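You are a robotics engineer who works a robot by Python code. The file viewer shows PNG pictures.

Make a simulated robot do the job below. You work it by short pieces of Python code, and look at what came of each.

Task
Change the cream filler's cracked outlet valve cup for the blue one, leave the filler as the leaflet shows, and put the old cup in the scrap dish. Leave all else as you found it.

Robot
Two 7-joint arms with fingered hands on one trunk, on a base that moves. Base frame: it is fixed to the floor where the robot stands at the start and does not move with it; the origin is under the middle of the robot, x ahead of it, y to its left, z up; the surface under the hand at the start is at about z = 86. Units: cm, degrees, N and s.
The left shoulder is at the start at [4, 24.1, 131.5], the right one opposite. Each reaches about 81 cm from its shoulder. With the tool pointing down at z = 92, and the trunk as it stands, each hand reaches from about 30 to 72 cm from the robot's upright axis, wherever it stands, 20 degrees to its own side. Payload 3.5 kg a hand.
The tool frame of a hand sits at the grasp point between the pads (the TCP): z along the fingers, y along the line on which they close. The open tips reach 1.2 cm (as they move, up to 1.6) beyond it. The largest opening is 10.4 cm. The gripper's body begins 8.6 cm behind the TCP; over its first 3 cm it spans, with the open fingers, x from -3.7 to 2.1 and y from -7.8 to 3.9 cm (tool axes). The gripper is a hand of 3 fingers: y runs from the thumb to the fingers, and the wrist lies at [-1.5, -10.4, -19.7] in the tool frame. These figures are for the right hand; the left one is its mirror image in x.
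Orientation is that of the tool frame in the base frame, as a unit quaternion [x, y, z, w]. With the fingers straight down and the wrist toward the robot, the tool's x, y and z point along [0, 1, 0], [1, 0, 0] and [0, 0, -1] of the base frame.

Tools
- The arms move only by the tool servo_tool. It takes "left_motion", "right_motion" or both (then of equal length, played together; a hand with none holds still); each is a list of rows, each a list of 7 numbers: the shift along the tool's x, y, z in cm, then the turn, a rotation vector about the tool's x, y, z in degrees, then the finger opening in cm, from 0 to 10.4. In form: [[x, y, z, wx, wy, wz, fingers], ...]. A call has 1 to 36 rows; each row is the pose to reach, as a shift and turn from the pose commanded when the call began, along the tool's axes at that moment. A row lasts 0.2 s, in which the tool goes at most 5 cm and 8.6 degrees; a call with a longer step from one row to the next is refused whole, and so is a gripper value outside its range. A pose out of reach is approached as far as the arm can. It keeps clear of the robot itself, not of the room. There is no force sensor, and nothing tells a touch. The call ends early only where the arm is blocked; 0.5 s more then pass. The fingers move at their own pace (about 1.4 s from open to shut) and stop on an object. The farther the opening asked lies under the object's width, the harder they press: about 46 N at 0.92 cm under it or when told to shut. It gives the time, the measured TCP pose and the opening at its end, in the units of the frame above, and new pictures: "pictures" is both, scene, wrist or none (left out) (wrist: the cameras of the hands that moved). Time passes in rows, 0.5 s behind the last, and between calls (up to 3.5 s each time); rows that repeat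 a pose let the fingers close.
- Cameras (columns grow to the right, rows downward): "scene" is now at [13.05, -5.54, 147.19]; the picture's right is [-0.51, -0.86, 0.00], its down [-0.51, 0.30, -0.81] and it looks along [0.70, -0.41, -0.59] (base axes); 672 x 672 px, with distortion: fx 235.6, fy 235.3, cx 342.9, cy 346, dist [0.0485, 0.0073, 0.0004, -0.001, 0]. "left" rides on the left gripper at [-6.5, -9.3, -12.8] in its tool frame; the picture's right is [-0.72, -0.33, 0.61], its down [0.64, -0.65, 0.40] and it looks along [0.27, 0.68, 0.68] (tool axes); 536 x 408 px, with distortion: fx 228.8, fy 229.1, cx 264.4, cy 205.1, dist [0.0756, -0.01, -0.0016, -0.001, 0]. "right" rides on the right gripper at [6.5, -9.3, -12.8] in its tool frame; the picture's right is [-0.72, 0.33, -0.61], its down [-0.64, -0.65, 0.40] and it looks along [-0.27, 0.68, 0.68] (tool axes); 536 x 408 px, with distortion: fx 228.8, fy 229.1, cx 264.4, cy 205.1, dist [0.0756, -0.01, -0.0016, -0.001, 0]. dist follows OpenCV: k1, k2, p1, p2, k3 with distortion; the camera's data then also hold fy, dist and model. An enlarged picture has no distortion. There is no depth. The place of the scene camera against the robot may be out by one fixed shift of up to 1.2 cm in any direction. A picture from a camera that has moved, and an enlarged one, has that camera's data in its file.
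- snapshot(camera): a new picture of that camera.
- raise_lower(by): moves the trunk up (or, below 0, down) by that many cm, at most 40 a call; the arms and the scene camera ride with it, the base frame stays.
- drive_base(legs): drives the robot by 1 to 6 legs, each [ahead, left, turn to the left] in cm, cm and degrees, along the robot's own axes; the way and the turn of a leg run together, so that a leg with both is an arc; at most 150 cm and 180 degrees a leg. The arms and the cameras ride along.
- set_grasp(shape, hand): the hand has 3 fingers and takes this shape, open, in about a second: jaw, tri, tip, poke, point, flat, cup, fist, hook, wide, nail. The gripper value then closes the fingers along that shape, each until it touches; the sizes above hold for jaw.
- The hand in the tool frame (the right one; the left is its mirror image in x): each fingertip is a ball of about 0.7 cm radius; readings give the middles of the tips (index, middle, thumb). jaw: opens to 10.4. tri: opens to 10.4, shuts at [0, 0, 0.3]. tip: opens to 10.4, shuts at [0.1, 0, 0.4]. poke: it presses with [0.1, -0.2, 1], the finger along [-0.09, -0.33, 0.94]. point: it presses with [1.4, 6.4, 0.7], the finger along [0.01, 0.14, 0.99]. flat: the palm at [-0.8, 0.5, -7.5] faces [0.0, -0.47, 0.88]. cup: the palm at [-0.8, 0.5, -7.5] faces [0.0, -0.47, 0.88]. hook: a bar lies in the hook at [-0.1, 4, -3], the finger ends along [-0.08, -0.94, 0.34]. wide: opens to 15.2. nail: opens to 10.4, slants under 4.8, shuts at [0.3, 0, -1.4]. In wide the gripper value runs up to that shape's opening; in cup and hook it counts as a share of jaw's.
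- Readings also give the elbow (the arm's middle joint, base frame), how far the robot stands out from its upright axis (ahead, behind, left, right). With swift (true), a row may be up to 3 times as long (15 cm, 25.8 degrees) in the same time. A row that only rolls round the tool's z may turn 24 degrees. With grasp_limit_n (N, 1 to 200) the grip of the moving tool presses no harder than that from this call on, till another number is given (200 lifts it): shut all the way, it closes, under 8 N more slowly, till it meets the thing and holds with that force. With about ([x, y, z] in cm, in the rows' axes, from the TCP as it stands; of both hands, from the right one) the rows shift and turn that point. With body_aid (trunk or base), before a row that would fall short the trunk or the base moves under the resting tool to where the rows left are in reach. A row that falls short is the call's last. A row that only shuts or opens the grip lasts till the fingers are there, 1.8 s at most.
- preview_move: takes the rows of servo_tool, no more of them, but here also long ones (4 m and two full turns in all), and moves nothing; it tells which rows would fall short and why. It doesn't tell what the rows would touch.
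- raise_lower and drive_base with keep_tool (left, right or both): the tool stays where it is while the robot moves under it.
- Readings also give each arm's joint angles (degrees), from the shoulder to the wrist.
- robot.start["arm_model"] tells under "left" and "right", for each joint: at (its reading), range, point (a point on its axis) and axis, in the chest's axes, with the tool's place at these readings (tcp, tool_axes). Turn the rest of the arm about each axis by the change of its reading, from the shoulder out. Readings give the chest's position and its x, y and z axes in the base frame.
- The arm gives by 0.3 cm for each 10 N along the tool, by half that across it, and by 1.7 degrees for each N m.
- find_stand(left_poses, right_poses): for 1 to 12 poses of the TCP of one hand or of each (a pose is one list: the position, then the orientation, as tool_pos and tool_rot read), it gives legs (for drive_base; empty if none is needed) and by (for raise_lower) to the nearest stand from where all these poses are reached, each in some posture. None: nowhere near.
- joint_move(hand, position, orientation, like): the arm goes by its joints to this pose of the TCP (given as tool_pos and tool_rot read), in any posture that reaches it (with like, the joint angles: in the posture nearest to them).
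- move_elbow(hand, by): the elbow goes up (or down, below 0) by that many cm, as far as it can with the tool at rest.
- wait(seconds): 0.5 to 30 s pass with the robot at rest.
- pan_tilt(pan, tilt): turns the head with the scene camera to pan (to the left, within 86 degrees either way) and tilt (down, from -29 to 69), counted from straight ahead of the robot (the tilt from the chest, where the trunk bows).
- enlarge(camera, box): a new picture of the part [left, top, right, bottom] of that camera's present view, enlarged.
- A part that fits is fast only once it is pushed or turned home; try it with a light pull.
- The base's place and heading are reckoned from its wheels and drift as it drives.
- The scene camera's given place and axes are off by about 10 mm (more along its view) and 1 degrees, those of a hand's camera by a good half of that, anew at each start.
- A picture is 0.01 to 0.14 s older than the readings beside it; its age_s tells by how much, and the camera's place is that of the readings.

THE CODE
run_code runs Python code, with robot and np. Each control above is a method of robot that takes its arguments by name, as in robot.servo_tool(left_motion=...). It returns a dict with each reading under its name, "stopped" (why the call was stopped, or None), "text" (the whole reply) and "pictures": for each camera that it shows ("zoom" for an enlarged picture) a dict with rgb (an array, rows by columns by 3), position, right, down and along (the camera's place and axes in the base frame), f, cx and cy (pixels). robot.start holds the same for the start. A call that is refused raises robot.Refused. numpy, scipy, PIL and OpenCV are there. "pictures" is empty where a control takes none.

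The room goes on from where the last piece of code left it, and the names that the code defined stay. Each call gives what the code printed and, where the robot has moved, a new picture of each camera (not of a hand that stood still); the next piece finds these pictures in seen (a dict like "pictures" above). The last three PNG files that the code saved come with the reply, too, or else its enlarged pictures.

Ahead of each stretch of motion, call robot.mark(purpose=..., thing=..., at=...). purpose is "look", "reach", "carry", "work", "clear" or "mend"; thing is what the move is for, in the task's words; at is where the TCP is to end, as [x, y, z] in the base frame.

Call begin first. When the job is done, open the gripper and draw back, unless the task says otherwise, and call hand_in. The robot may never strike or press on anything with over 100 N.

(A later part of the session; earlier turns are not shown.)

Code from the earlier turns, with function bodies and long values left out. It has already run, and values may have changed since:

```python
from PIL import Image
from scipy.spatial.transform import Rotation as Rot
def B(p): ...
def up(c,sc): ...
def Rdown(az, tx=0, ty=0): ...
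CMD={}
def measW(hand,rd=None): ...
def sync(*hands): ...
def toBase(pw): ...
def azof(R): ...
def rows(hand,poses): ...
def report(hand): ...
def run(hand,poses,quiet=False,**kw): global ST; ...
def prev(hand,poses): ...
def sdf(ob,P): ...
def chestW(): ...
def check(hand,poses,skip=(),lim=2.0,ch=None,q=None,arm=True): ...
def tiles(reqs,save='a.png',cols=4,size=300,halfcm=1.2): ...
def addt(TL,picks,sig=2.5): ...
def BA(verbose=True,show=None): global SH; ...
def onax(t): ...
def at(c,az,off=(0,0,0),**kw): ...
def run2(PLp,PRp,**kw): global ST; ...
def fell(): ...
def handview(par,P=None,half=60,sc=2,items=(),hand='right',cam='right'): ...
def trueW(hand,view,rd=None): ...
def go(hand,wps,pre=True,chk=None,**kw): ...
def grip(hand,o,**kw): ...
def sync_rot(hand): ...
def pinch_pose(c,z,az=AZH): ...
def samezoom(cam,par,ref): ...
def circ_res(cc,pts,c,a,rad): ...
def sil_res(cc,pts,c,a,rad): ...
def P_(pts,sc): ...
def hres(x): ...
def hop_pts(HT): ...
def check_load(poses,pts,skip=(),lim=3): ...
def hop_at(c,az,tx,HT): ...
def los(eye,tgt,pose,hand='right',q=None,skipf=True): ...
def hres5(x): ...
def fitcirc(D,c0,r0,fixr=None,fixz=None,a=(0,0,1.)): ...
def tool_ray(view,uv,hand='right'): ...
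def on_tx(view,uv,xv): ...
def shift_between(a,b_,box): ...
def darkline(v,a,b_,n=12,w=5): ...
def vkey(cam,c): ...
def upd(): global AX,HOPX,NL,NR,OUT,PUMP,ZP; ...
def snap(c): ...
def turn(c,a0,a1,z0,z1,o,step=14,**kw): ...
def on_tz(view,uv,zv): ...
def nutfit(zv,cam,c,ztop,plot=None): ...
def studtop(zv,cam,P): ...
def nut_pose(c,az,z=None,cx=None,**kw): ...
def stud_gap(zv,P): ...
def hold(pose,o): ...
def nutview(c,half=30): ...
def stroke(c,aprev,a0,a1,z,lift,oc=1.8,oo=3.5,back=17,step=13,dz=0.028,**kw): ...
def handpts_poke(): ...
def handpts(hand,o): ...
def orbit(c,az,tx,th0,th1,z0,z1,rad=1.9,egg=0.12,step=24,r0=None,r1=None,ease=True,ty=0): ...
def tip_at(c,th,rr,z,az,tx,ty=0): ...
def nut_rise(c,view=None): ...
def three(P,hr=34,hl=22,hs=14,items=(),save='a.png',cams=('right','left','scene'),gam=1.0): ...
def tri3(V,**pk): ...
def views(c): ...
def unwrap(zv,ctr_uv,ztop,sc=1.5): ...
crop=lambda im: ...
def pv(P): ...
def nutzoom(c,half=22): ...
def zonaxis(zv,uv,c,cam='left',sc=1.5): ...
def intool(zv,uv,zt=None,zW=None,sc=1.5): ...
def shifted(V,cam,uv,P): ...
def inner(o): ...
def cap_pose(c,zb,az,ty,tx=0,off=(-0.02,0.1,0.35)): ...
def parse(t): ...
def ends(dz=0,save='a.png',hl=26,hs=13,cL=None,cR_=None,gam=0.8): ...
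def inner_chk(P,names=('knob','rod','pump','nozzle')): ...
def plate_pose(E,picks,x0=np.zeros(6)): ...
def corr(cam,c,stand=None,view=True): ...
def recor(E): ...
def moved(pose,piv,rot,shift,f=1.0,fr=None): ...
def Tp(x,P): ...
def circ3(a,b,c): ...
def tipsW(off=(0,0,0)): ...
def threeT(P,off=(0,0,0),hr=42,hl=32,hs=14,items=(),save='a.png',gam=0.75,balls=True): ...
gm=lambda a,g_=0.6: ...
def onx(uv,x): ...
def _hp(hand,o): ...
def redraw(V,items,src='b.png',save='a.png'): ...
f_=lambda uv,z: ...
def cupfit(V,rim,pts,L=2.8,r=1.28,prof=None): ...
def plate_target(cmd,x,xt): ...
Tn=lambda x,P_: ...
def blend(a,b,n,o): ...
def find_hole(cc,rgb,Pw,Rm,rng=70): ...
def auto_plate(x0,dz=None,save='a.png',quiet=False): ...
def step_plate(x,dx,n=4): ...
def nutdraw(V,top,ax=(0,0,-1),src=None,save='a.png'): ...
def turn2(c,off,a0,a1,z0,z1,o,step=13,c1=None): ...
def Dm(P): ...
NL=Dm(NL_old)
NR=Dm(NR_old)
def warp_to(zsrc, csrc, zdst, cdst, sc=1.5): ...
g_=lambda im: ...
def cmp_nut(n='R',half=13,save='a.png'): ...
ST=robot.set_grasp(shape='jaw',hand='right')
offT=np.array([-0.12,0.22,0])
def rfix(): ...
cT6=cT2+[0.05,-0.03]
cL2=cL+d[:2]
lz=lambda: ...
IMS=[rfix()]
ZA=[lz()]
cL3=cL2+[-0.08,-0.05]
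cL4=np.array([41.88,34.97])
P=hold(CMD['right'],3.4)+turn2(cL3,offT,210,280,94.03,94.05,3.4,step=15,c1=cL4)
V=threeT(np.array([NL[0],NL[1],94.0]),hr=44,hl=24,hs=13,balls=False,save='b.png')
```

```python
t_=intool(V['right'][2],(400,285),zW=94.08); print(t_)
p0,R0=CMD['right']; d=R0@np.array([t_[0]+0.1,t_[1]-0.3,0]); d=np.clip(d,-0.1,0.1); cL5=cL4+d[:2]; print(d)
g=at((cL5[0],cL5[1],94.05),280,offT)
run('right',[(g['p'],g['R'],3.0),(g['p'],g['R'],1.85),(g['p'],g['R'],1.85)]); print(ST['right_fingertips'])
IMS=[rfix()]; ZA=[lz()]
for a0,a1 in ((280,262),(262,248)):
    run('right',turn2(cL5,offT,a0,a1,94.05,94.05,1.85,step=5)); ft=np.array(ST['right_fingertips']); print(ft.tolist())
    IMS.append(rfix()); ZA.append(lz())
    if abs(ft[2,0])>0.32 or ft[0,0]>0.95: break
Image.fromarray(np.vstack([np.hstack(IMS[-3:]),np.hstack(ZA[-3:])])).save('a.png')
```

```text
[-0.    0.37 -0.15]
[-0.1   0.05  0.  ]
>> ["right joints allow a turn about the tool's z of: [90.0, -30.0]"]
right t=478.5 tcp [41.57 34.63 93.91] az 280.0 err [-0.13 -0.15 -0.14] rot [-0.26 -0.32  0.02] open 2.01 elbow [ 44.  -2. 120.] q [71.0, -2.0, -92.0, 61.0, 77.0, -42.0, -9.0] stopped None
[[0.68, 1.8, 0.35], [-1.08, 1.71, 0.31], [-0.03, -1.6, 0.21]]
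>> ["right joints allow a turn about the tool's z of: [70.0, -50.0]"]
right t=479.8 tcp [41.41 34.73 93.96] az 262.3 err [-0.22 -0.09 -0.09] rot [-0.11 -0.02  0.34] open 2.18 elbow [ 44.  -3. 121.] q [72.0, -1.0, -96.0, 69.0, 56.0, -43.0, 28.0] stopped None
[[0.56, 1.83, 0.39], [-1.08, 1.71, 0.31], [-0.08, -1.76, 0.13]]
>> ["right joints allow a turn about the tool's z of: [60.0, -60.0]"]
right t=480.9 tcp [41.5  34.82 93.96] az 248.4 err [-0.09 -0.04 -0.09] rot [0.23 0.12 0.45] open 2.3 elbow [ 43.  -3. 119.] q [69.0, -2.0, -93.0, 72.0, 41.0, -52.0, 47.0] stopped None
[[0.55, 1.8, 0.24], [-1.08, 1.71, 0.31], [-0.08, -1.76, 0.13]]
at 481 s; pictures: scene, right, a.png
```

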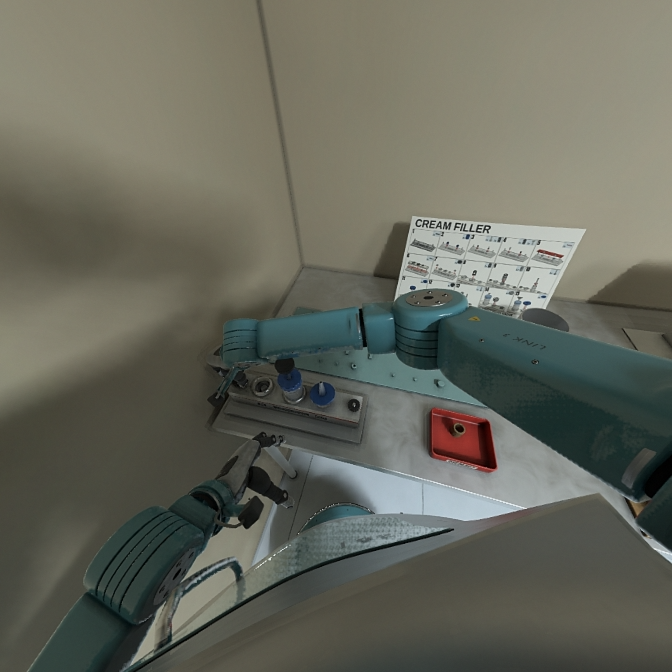

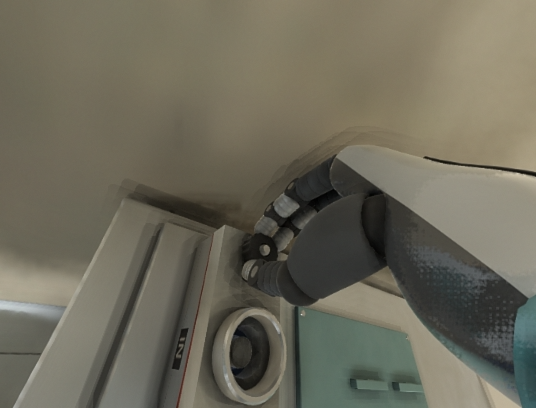

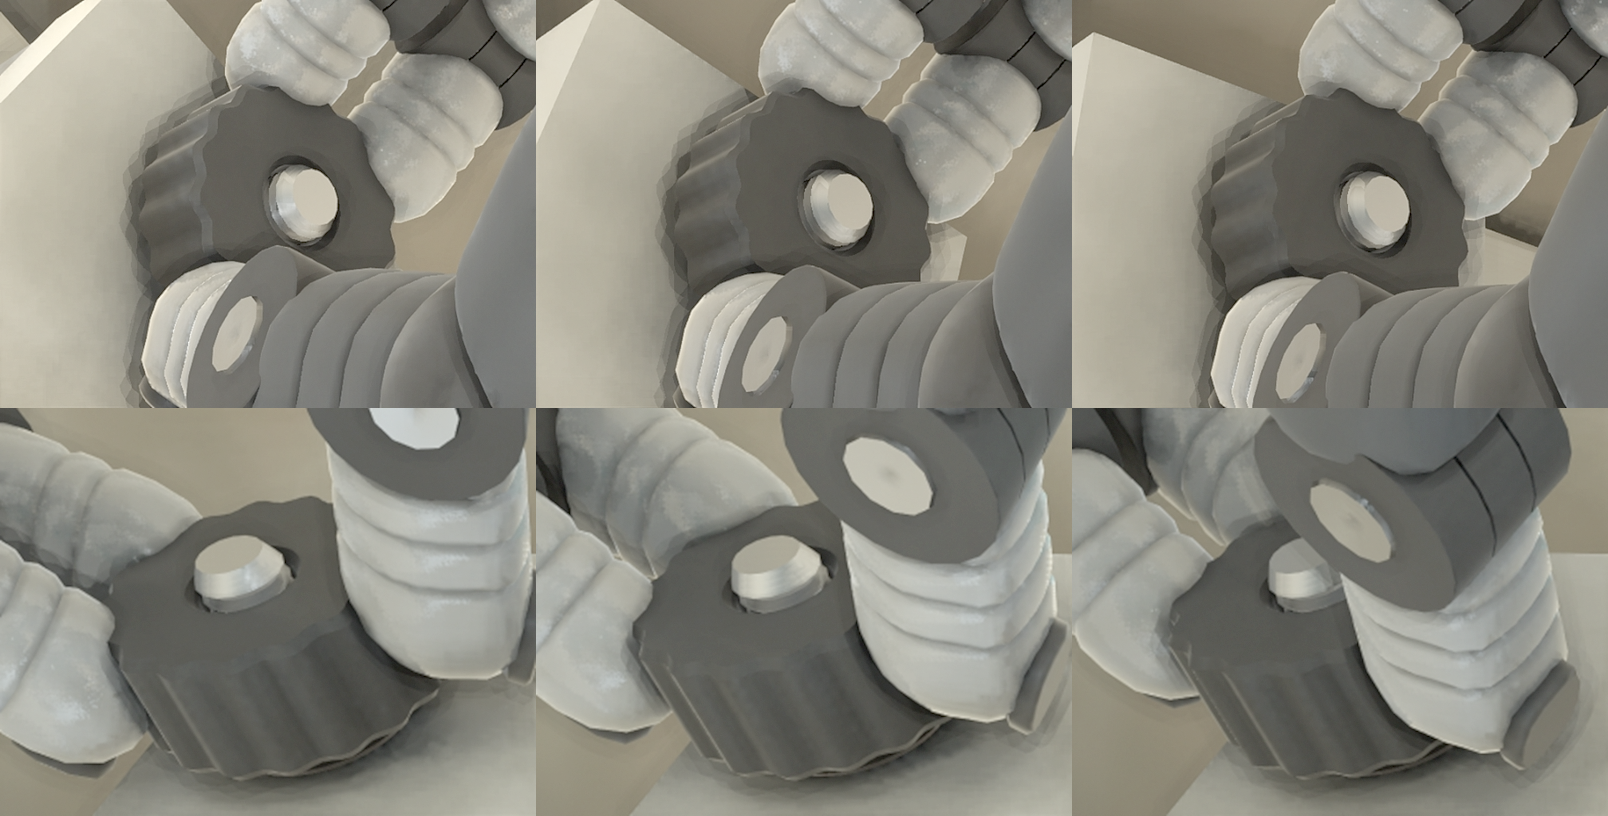

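```python
for a0,a1,c0,c1 in ((248,233,cL5,cL5+[0.04,-0.02]),(233,218,cL5+[0.04,-0.02],cL5+[0.06,-0.06])):
    run('right',turn2(c0,offT,a0,a1,94.05,94.05,1.85,step=5,c1=c1)); ft=np.array(ST['right_fingertips']); print(ft.tolist())
    IMS.append(rfix()); ZA.append(lz())
    if abs(ft[2,0])>0.32 or ft[0,0]>0.95: break
Image.fromarray(np.vstack([np.hstack(IMS[-3:]),np.hstack(ZA[-3:])])).save('a.png')
```

```text
>> ["right joints allow a turn about the tool's z of: [40.0, -80.0]"]
right t=482.0 tcp [41.5  34.88 93.99] az 233.2 err [-0.09 -0.01 -0.06] rot [-0.25 -0.2   0.16] open 2.18 elbow [ 42.  -1. 118.] q [67.0, -5.0, -92.0, 72.0, 32.0, -63.0, 64.0] stopped None
[[0.59, 1.7, 0.28], [-1.08, 1.71, 0.31], [-0.04, -1.77, 0.17]]
>> ["right joints allow a turn about the tool's z of: [30.0, -90.0]"]
right t=483.1 tcp [41.47 34.87 93.96] az 218.3 err [-0.12 -0.05 -0.09] rot [0.   0.   0.31] open 2.25 elbow [ 40.   0. 118.] q [65.0, -10.0, -90.0, 68.0, 26.0, -73.0, 76.0] stopped None
[[0.64, 1.77, 0.37], [-1.08, 1.71, 0.31], [0.16, -1.72, 0.2]]
at 483 s; pictures: scene, right, a.png
```

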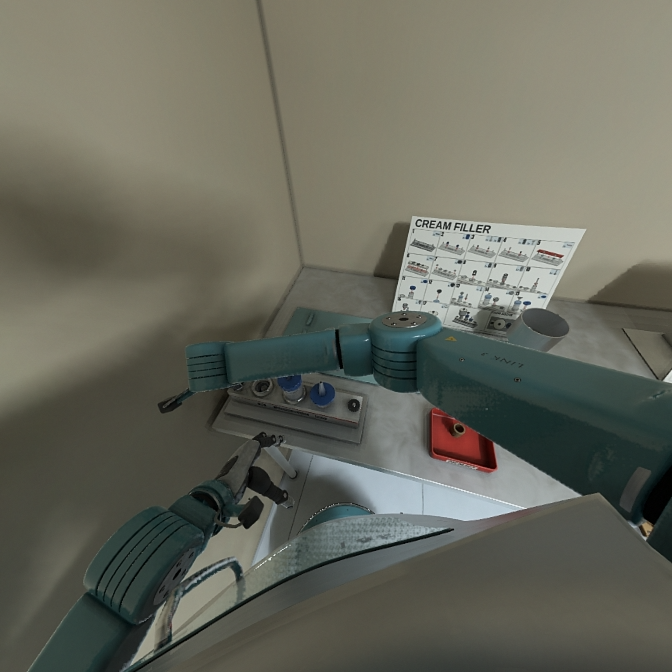

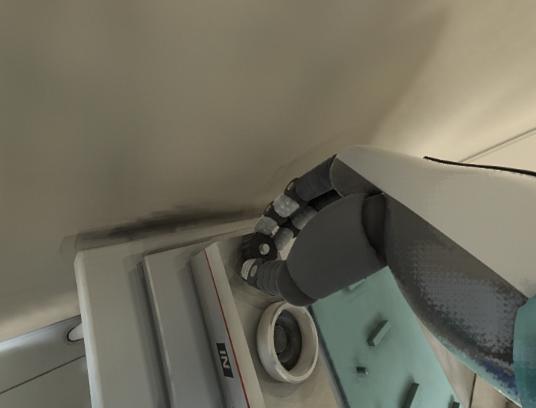

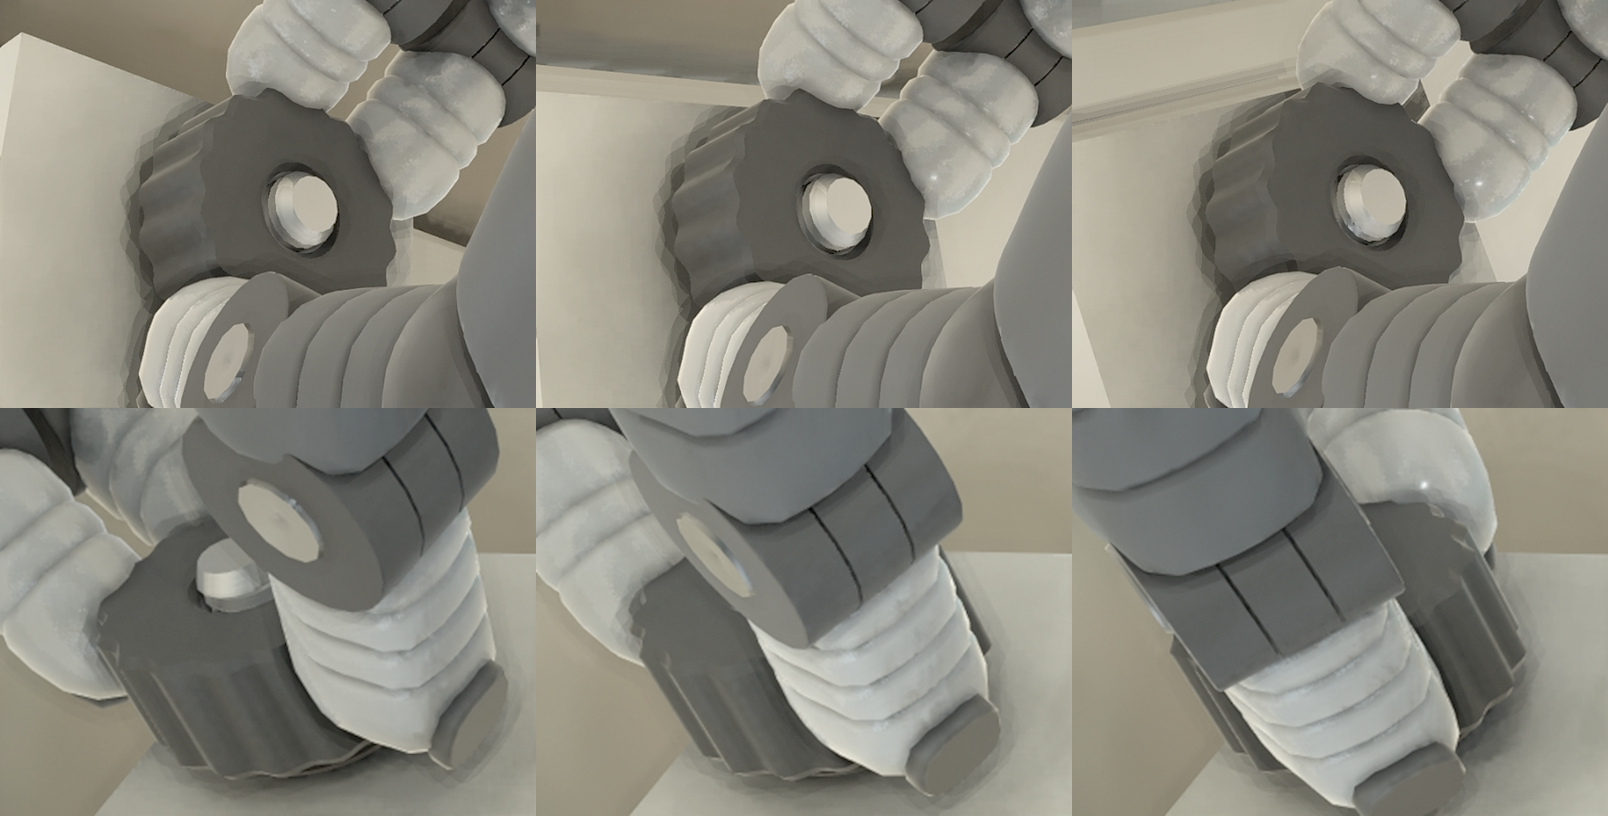

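```python
cL6=cL5+[0.06,-0.06]
run('right',turn2(cL6,offT,218,206,94.05,94.05,1.85,step=5)); print(ST['right_fingertips'])
IMS.append(rfix()); Image.fromarray(np.hstack(IMS[-3:])).save('b.png')
```

```text
>> ["right joints allow a turn about the tool's z of: [20.0, -100.0]"]
right t=484.1 tcp [41.35 35.11 93.87] az 206.3 err [-0.24  0.14 -0.18] rot [-0.15 -0.07  0.28] open 2.28 elbow [ 38.   2. 118.] q [63.0, -14.0, -88.0, 63.0, 23.0, -80.0, 85.0] stopped None
[[0.63, 1.7, 0.26], [-1.06, 1.79, 0.29], [-0.05, -1.67, 0.17]]
at 484 s; pictures: scene, right, b.png
```

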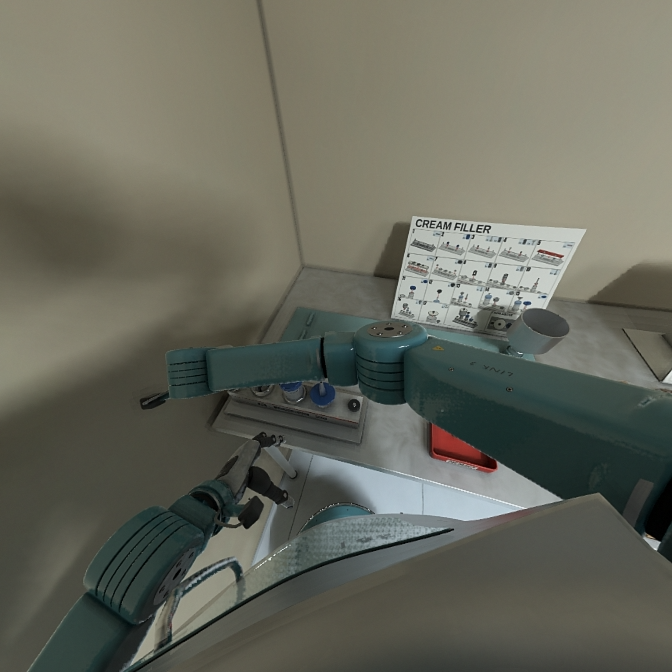

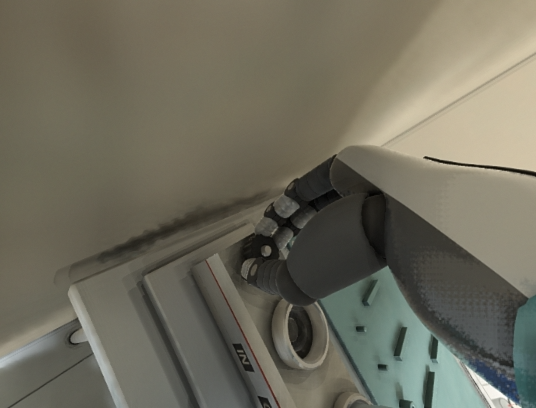

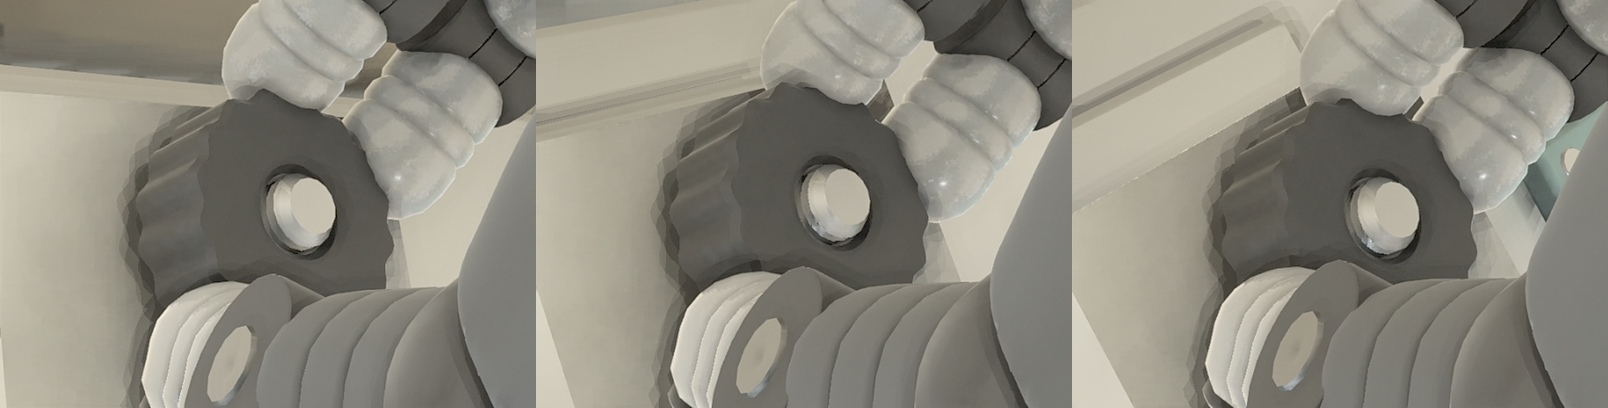

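```python
P=hold(CMD['right'],3.4)+turn2(cL6,offT,206,276,94.05,94.05,3.4,step=15,c1=cL5+[0.05,0])
run('right',P)
z2_=cmp_nut('L',half=12,save='a.png')
```

```text
>> ["right joints allow a turn about the tool's z of: [90.0, -30.0]"]
right t=486.5 tcp [41.78 34.65 93.88] az 275.9 err [ 0.05 -0.14 -0.17] rot [ 0.03 -0.11 -0.14] open 3.36 elbow [ 44.  -3. 120.] q [71.0, -1.0, -92.0, 63.0, 72.0, -42.0, -2.0] stopped None
at 487 s; pictures: scene, right, a.png
```

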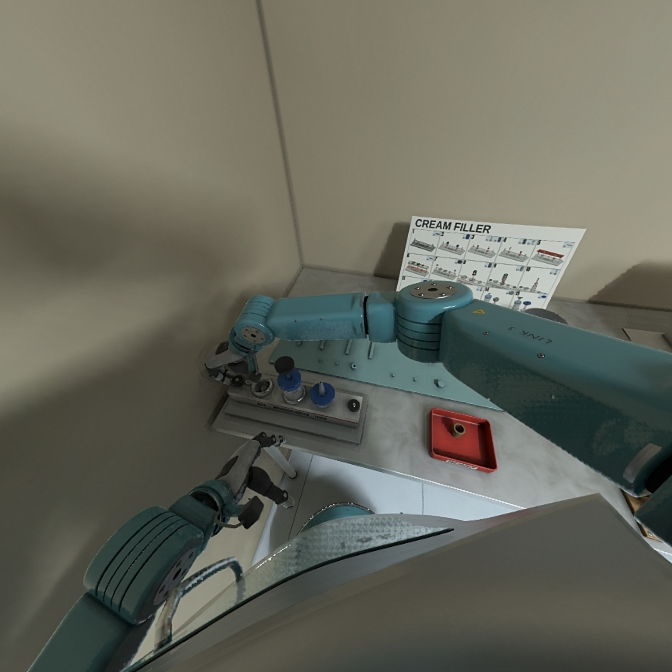

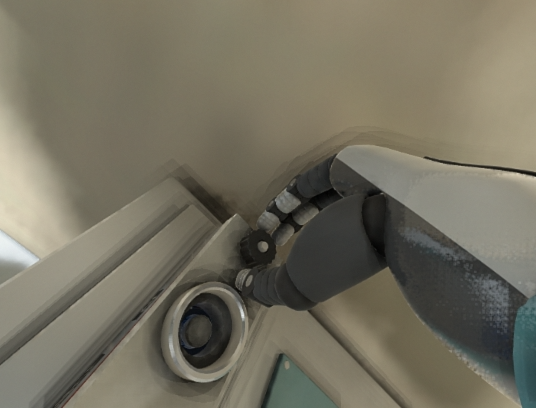

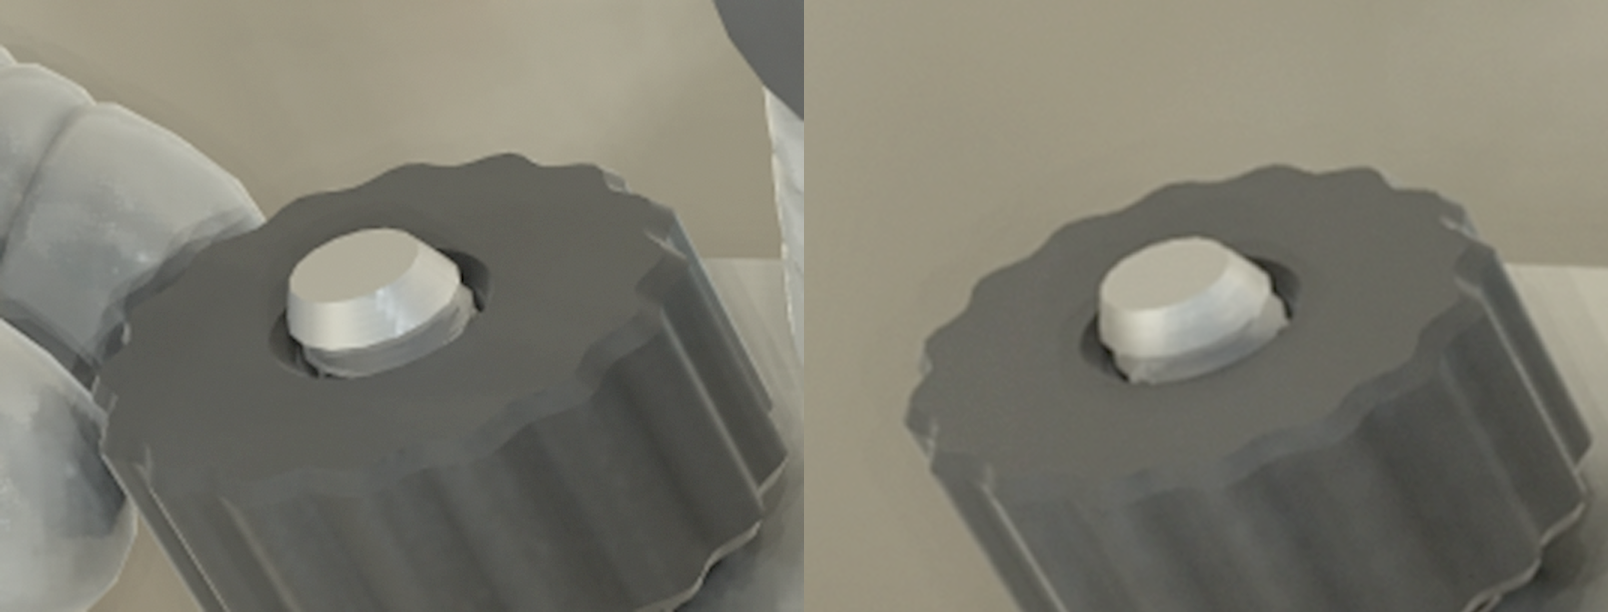

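```python
cL7=cL5+[-0.03,0.0]
g=at((cL7[0],cL7[1],94.08),276,offT)
run('right',[(g['p'],g['R'],3.0),(g['p'],g['R'],1.85),(g['p'],g['R'],1.85)]); print(ST['right_fingertips'])
IMS=[rfix()]; ZA=[lz()]
for a0,a1 in ((276,261),(261,247)):
    run('right',turn2(cL7,offT,a0,a1,94.08,94.08,1.85,step=5)); ft=np.array(ST['right_fingertips']); print(ft.tolist())
    IMS.append(rfix()); ZA.append(lz())
    if abs(ft[2,0])>0.32 or ft[0,0]>0.95: break
Image.fromarray(np.vstack([np.hstack(IMS[-3:]),np.hstack(ZA[-3:])])).save('a.png')
```

```text
>> ["right joints allow a turn about the tool's z of: [90.0, -30.0]"]
right t=487.8 tcp [41.57 34.59 94.05] az 275.7 err [-0.09 -0.2  -0.03] rot [-0.11 -0.03 -0.26] open 2.0 elbow [ 44.  -3. 120.] q [71.0, -1.0, -92.0, 64.0, 71.0, -42.0, -1.0] stopped None
[[0.85, 1.83, 0.28], [-1.12, 1.68, 0.3], [0.06, -1.61, 0.26]]
>> ["right joints allow a turn about the tool's z of: [70.0, -50.0]"]
right t=488.9 tcp [41.29 34.84 93.97] az 261.6 err [-0.31  0.02 -0.11] rot [-0.03  0.23  0.62] open 2.27 elbow [ 44.  -3. 120.] q [71.0, -1.0, -95.0, 70.0, 54.0, -44.0, 28.0] stopped None
[[0.73, 1.66, 0.33], [-1.14, 1.77, 0.29], [-0.3, -1.68, 0.26]]
>> ["right joints allow a turn about the tool's z of: [60.0, -60.0]"]
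right t=490.0 tcp [41.27 34.88 93.94] az 247.6 err [-0.28  0.01 -0.14] rot [-0.    0.11  0.58] open 2.27 elbow [ 44.  -3. 119.] q [69.0, -2.0, -93.0, 72.0, 40.0, -53.0, 48.0] stopped None
[[0.58, 1.63, 0.29], [-1.14, 1.77, 0.29], [-0.1, -1.67, 0.23]]
at 490 s; pictures: scene, right, a.png
```

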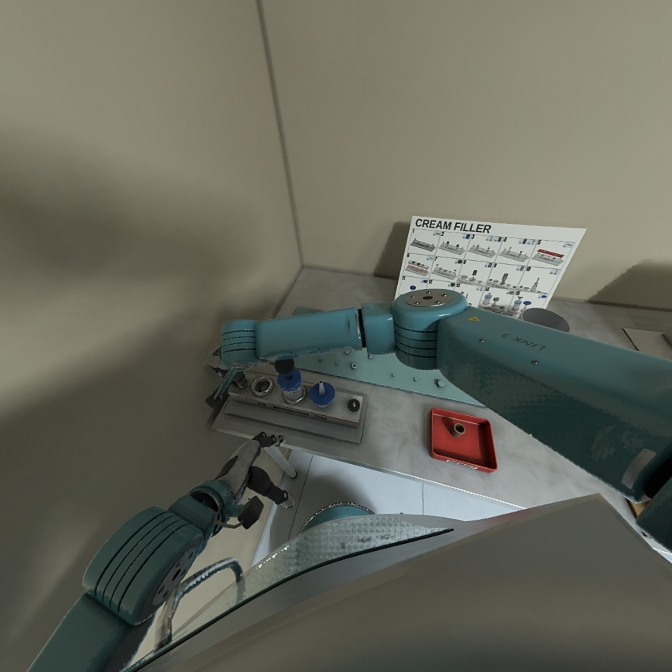

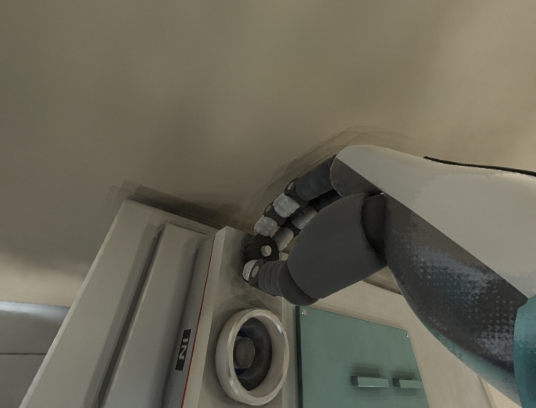

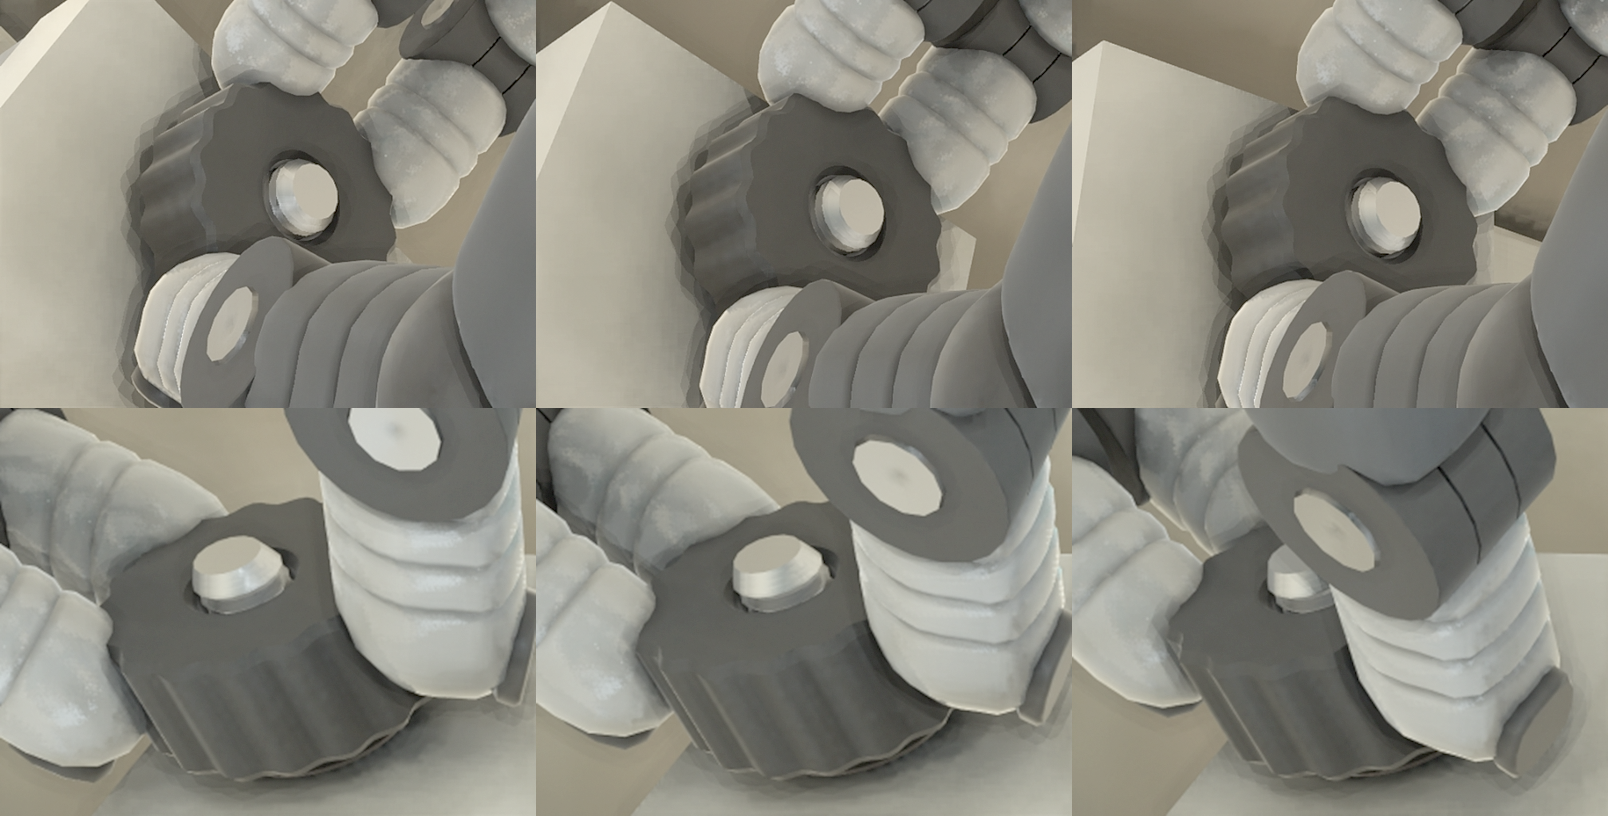

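```python
def twist():
    return np.degrees(Rot.from_matrix(measW('right')[1]@CMD['right'][1].T).as_rotvec()[2])
for a0,a1,c0,c1 in ((247,234,cL7,cL7+[0.0,0.0]),(234,221,cL7,cL7+[0.02,-0.02])):
    run('right',turn2(c0,offT,a0,a1,94.08,94.08,1.85,step=5,c1=c1)); ft=np.array(ST['right_fingertips']); print(ft.tolist(),twist())
    IMS.append(rfix()); ZA.append(lz())
    if abs(ft[2,0])>0.35 or ft[0,0]>0.98 or twist()>1.0: break
Image.fromarray(np.vstack([np.hstack(IMS[-3:]),np.hstack(ZA[-3:])])).save('a.png')
```

```text
>> ["right joints allow a turn about the tool's z of: [40.0, -80.0]"]
right t=491.1 tcp [41.19 35.15 93.95] az 234.7 err [-0.33  0.24 -0.13] rot [0.13 0.1  0.66] open 2.16 elbow [ 42.  -2. 118.] q [67.0, -5.0, -92.0, 72.0, 32.0, -62.0, 63.0] stopped None
[[0.67, 1.56, 0.23], [-1.14, 1.77, 0.29], [0.98, -0.98, -0.01]] 0.6550255872223896
at 491 s; pictures: scene, right, a.png
```

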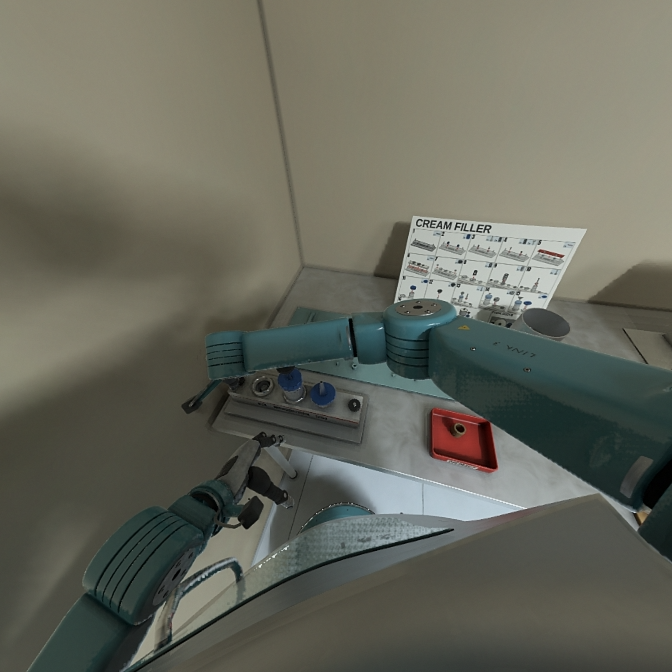

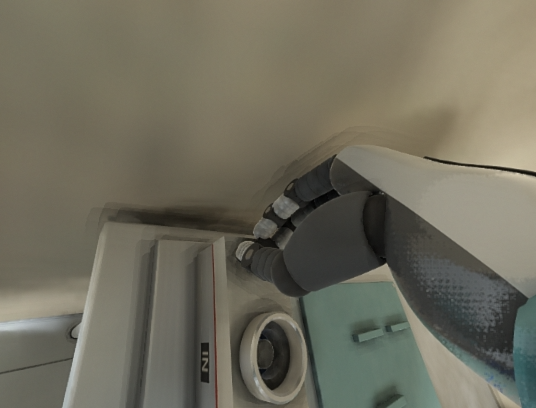

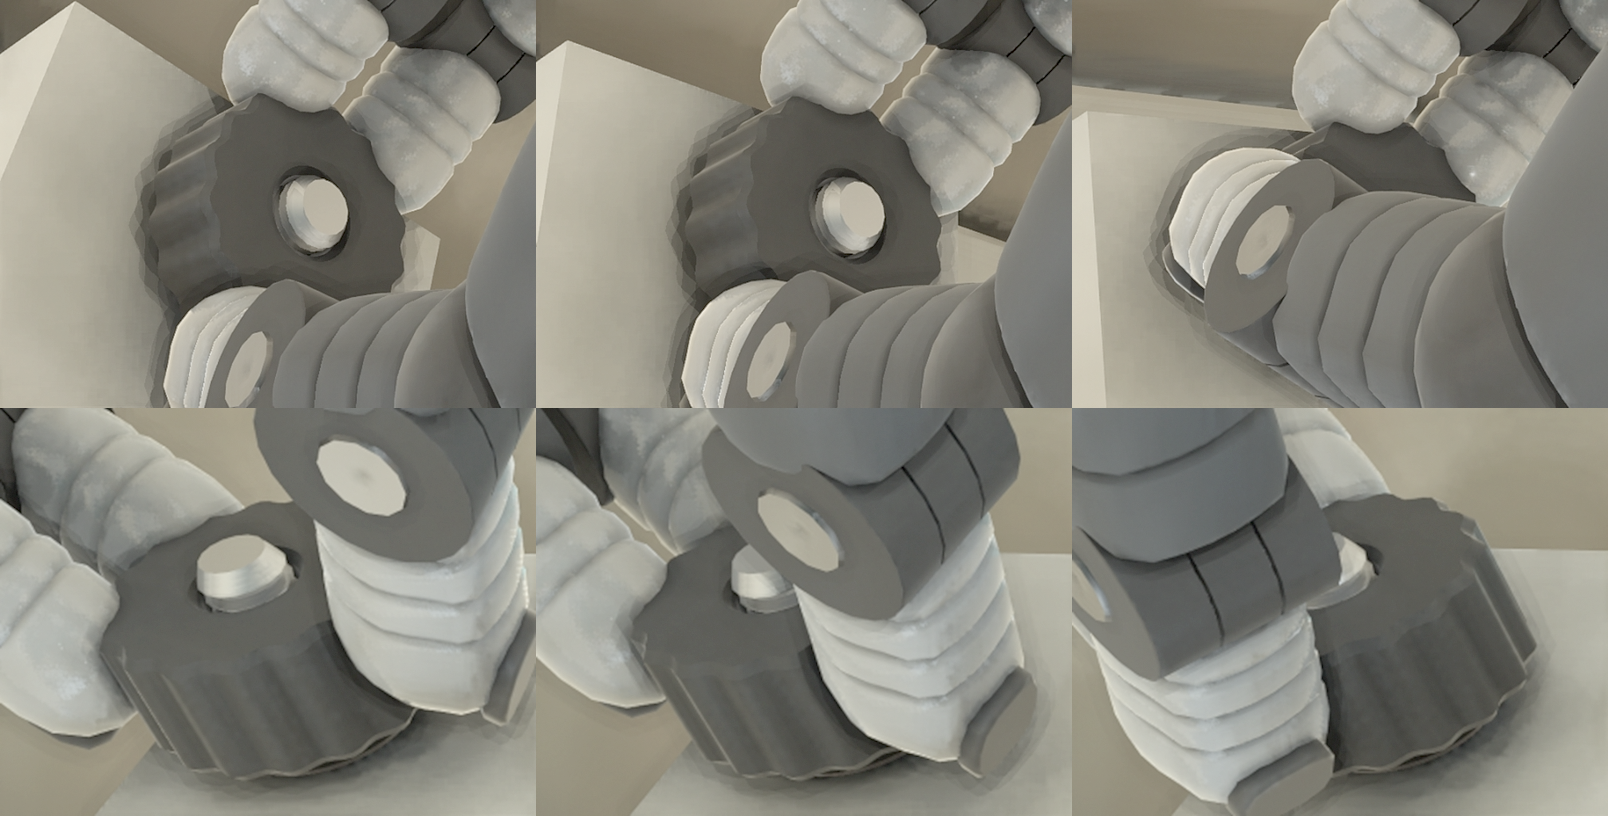

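```python
P=hold(CMD['right'],3.4)+turn2(cL7,offT,234,272,94.08,94.08,3.4,step=14,c1=cL7+[0.1,0])
run('right',P); print(ST['right_fingertips'])
z3_=cmp_nut('L',half=12,save='a.png')
Image.fromarray(np.hstack([g_(up(z2_,1.5)),g_(up(z3_,1.5))])).save('b.png')
```

```text
>> ["right joints allow a turn about the tool's z of: [80.0, -40.0]"]
right t=493.2 tcp [41.75 34.64 94.03] az 272.0 err [ 0.02 -0.15 -0.05] rot [0.   0.   0.01] open 3.41 elbow [ 44.  -3. 121.] q [73.0, -1.0, -95.0, 66.0, 68.0, -40.0, 8.0] stopped None
[[0.58, 2.46, 0.38], [-1.06, 2.31, 0.28], [0.0, -2.51, 0.33]]
at 493 s; pictures: scene, right, a.png, b.png
```

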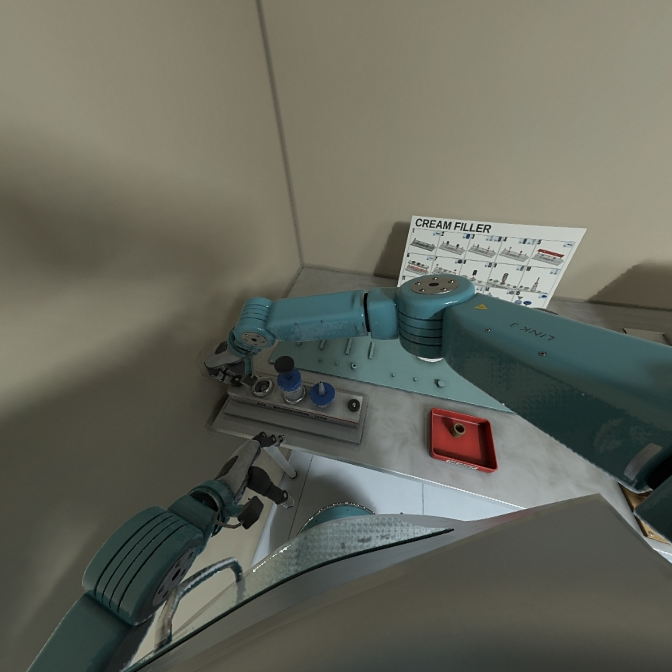

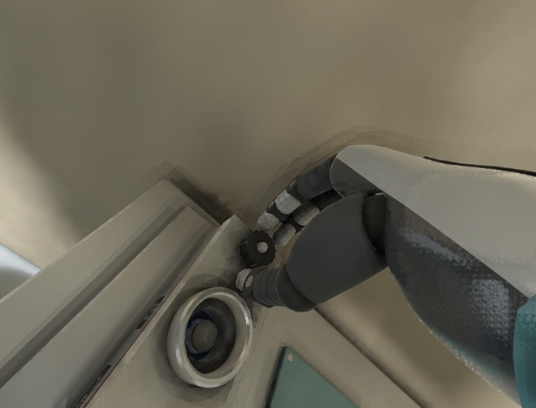

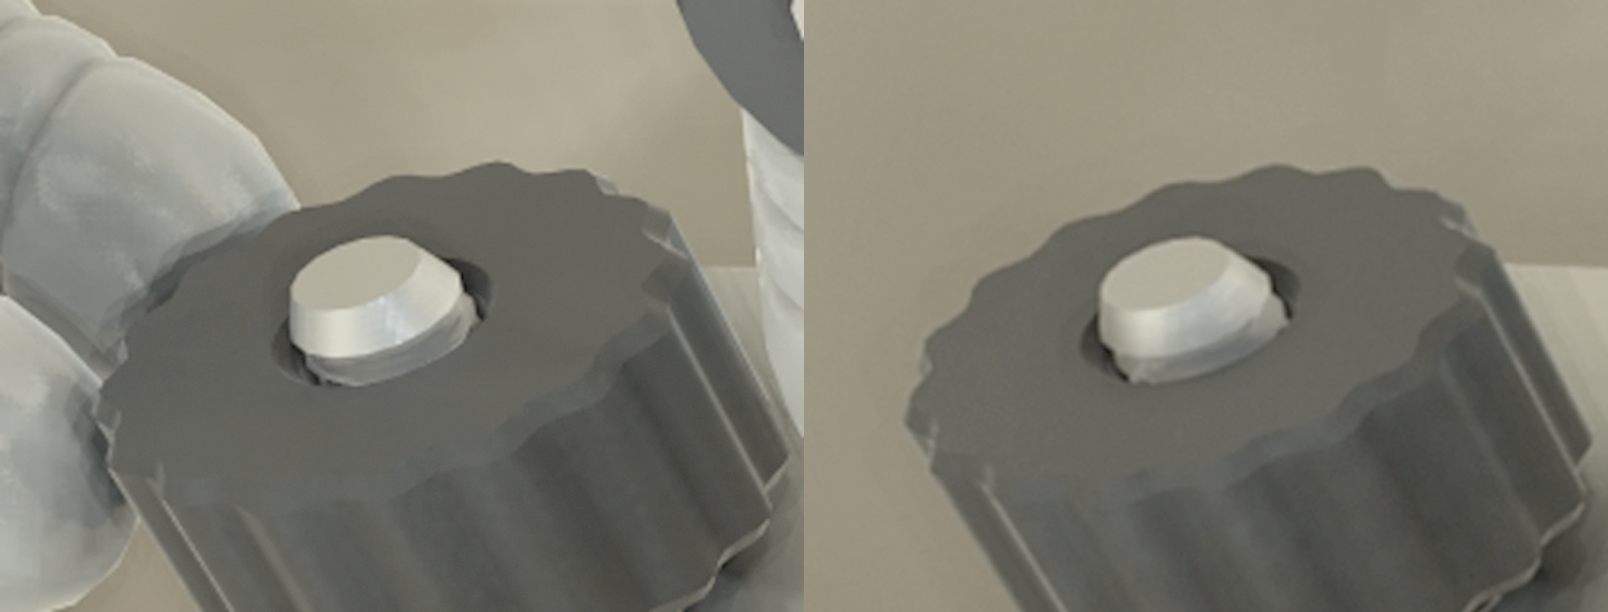

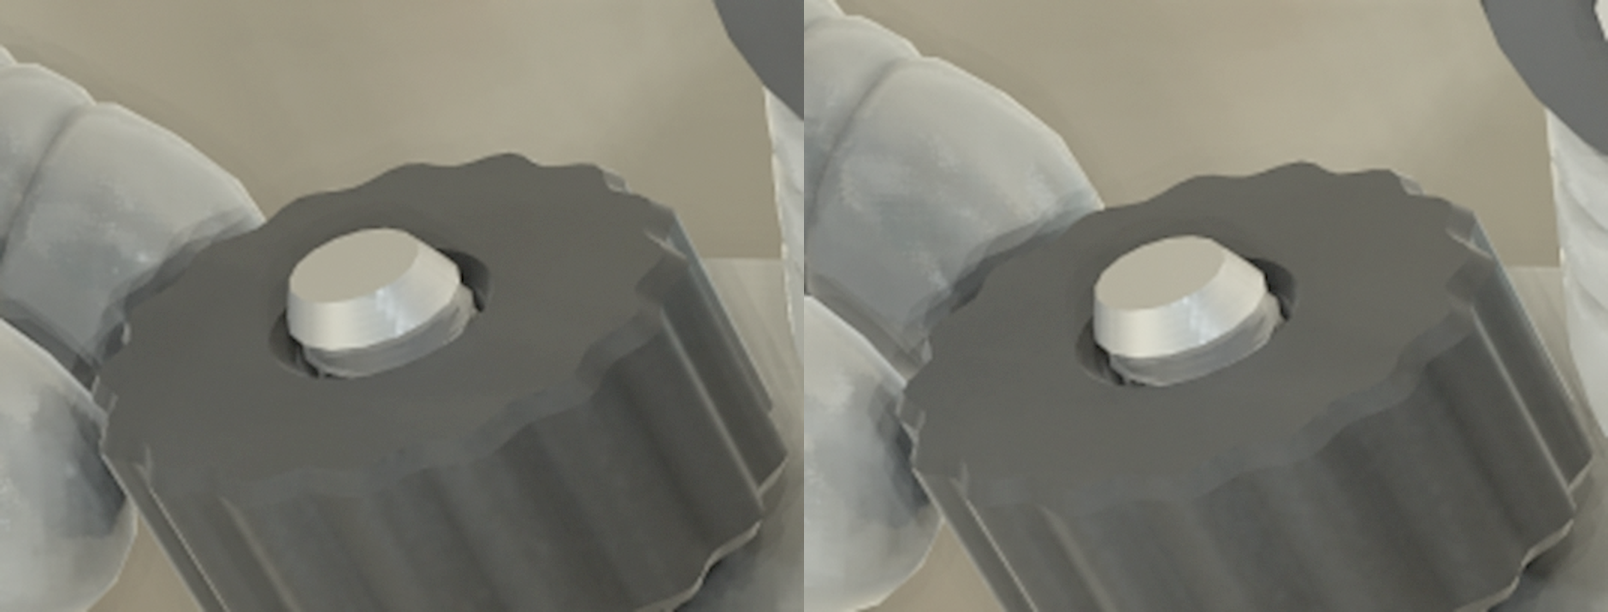

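```python
p0,R0=CMD['right']; p0=p0.copy()
offU=np.array([0.05,0.22,0]); cU=cT6+[0.02,0.0]; print(cU)
g=at((cU[0],cU[1],94.05),228,offU)
robot.mark(purpose='reach',thing='thumb nut',at=list(toBase(g['p'])))
w=[dict(p=p0+[0.05,-0.05,2.2],b=1,v=1.5),dict(p=[46.5,33.2,98.8],R=Rdown(262),b=3),dict(p=[54,23,99],R=Rdown(238),b=5),dict(p=[50,7,98.3],R=g['R'],b=4),dict(p=g['p']+[0.2,-0.1,2.2],o=3.6,b=1),dict(p=g['p'],v=0.9)]
go('right',w,chk=())
V=threeT(np.array([NR[0],NR[1],94.0]),hr=44,hl=28,hs=13,balls=False); Image.open('a.png').crop((0,0,1608,612)).save('a.png')
zR0=cmp_nut(save='b.png')
```

```text
[41.34  6.59]
18 rows; clearances {'neck': (0.68, 'thumb', 0), 'nutL': (0.34, 'fing', 0), 'body': (0.28, 'fing', 17), 'wall': (0.5, 'fing', 0), 'nutR': (0.36, 'fing', 17), 'disc': (0.74, 'fing', 17), 'union': (1.7, 'fing', 17)} ik err 0.02 end q [61.0, 46.0, -100.0, 134.0, 14.0, -74.0, 80.0]
>> ["right joints allow a turn about the tool's z of: [90.0, -60.0]"]
right t=497.1 tcp [41.24  6.41 94.01] az 228.2 err [ 0.01  0.01 -0.04] rot [-0.15 -0.21  0.17] open 3.52 elbow [ 47. -27. 118.] q [60.0, 46.0, -98.0, 134.0, 14.0, -74.0, 79.0] stopped None
at 497 s; pictures: scene, right, a.png, b.png
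```

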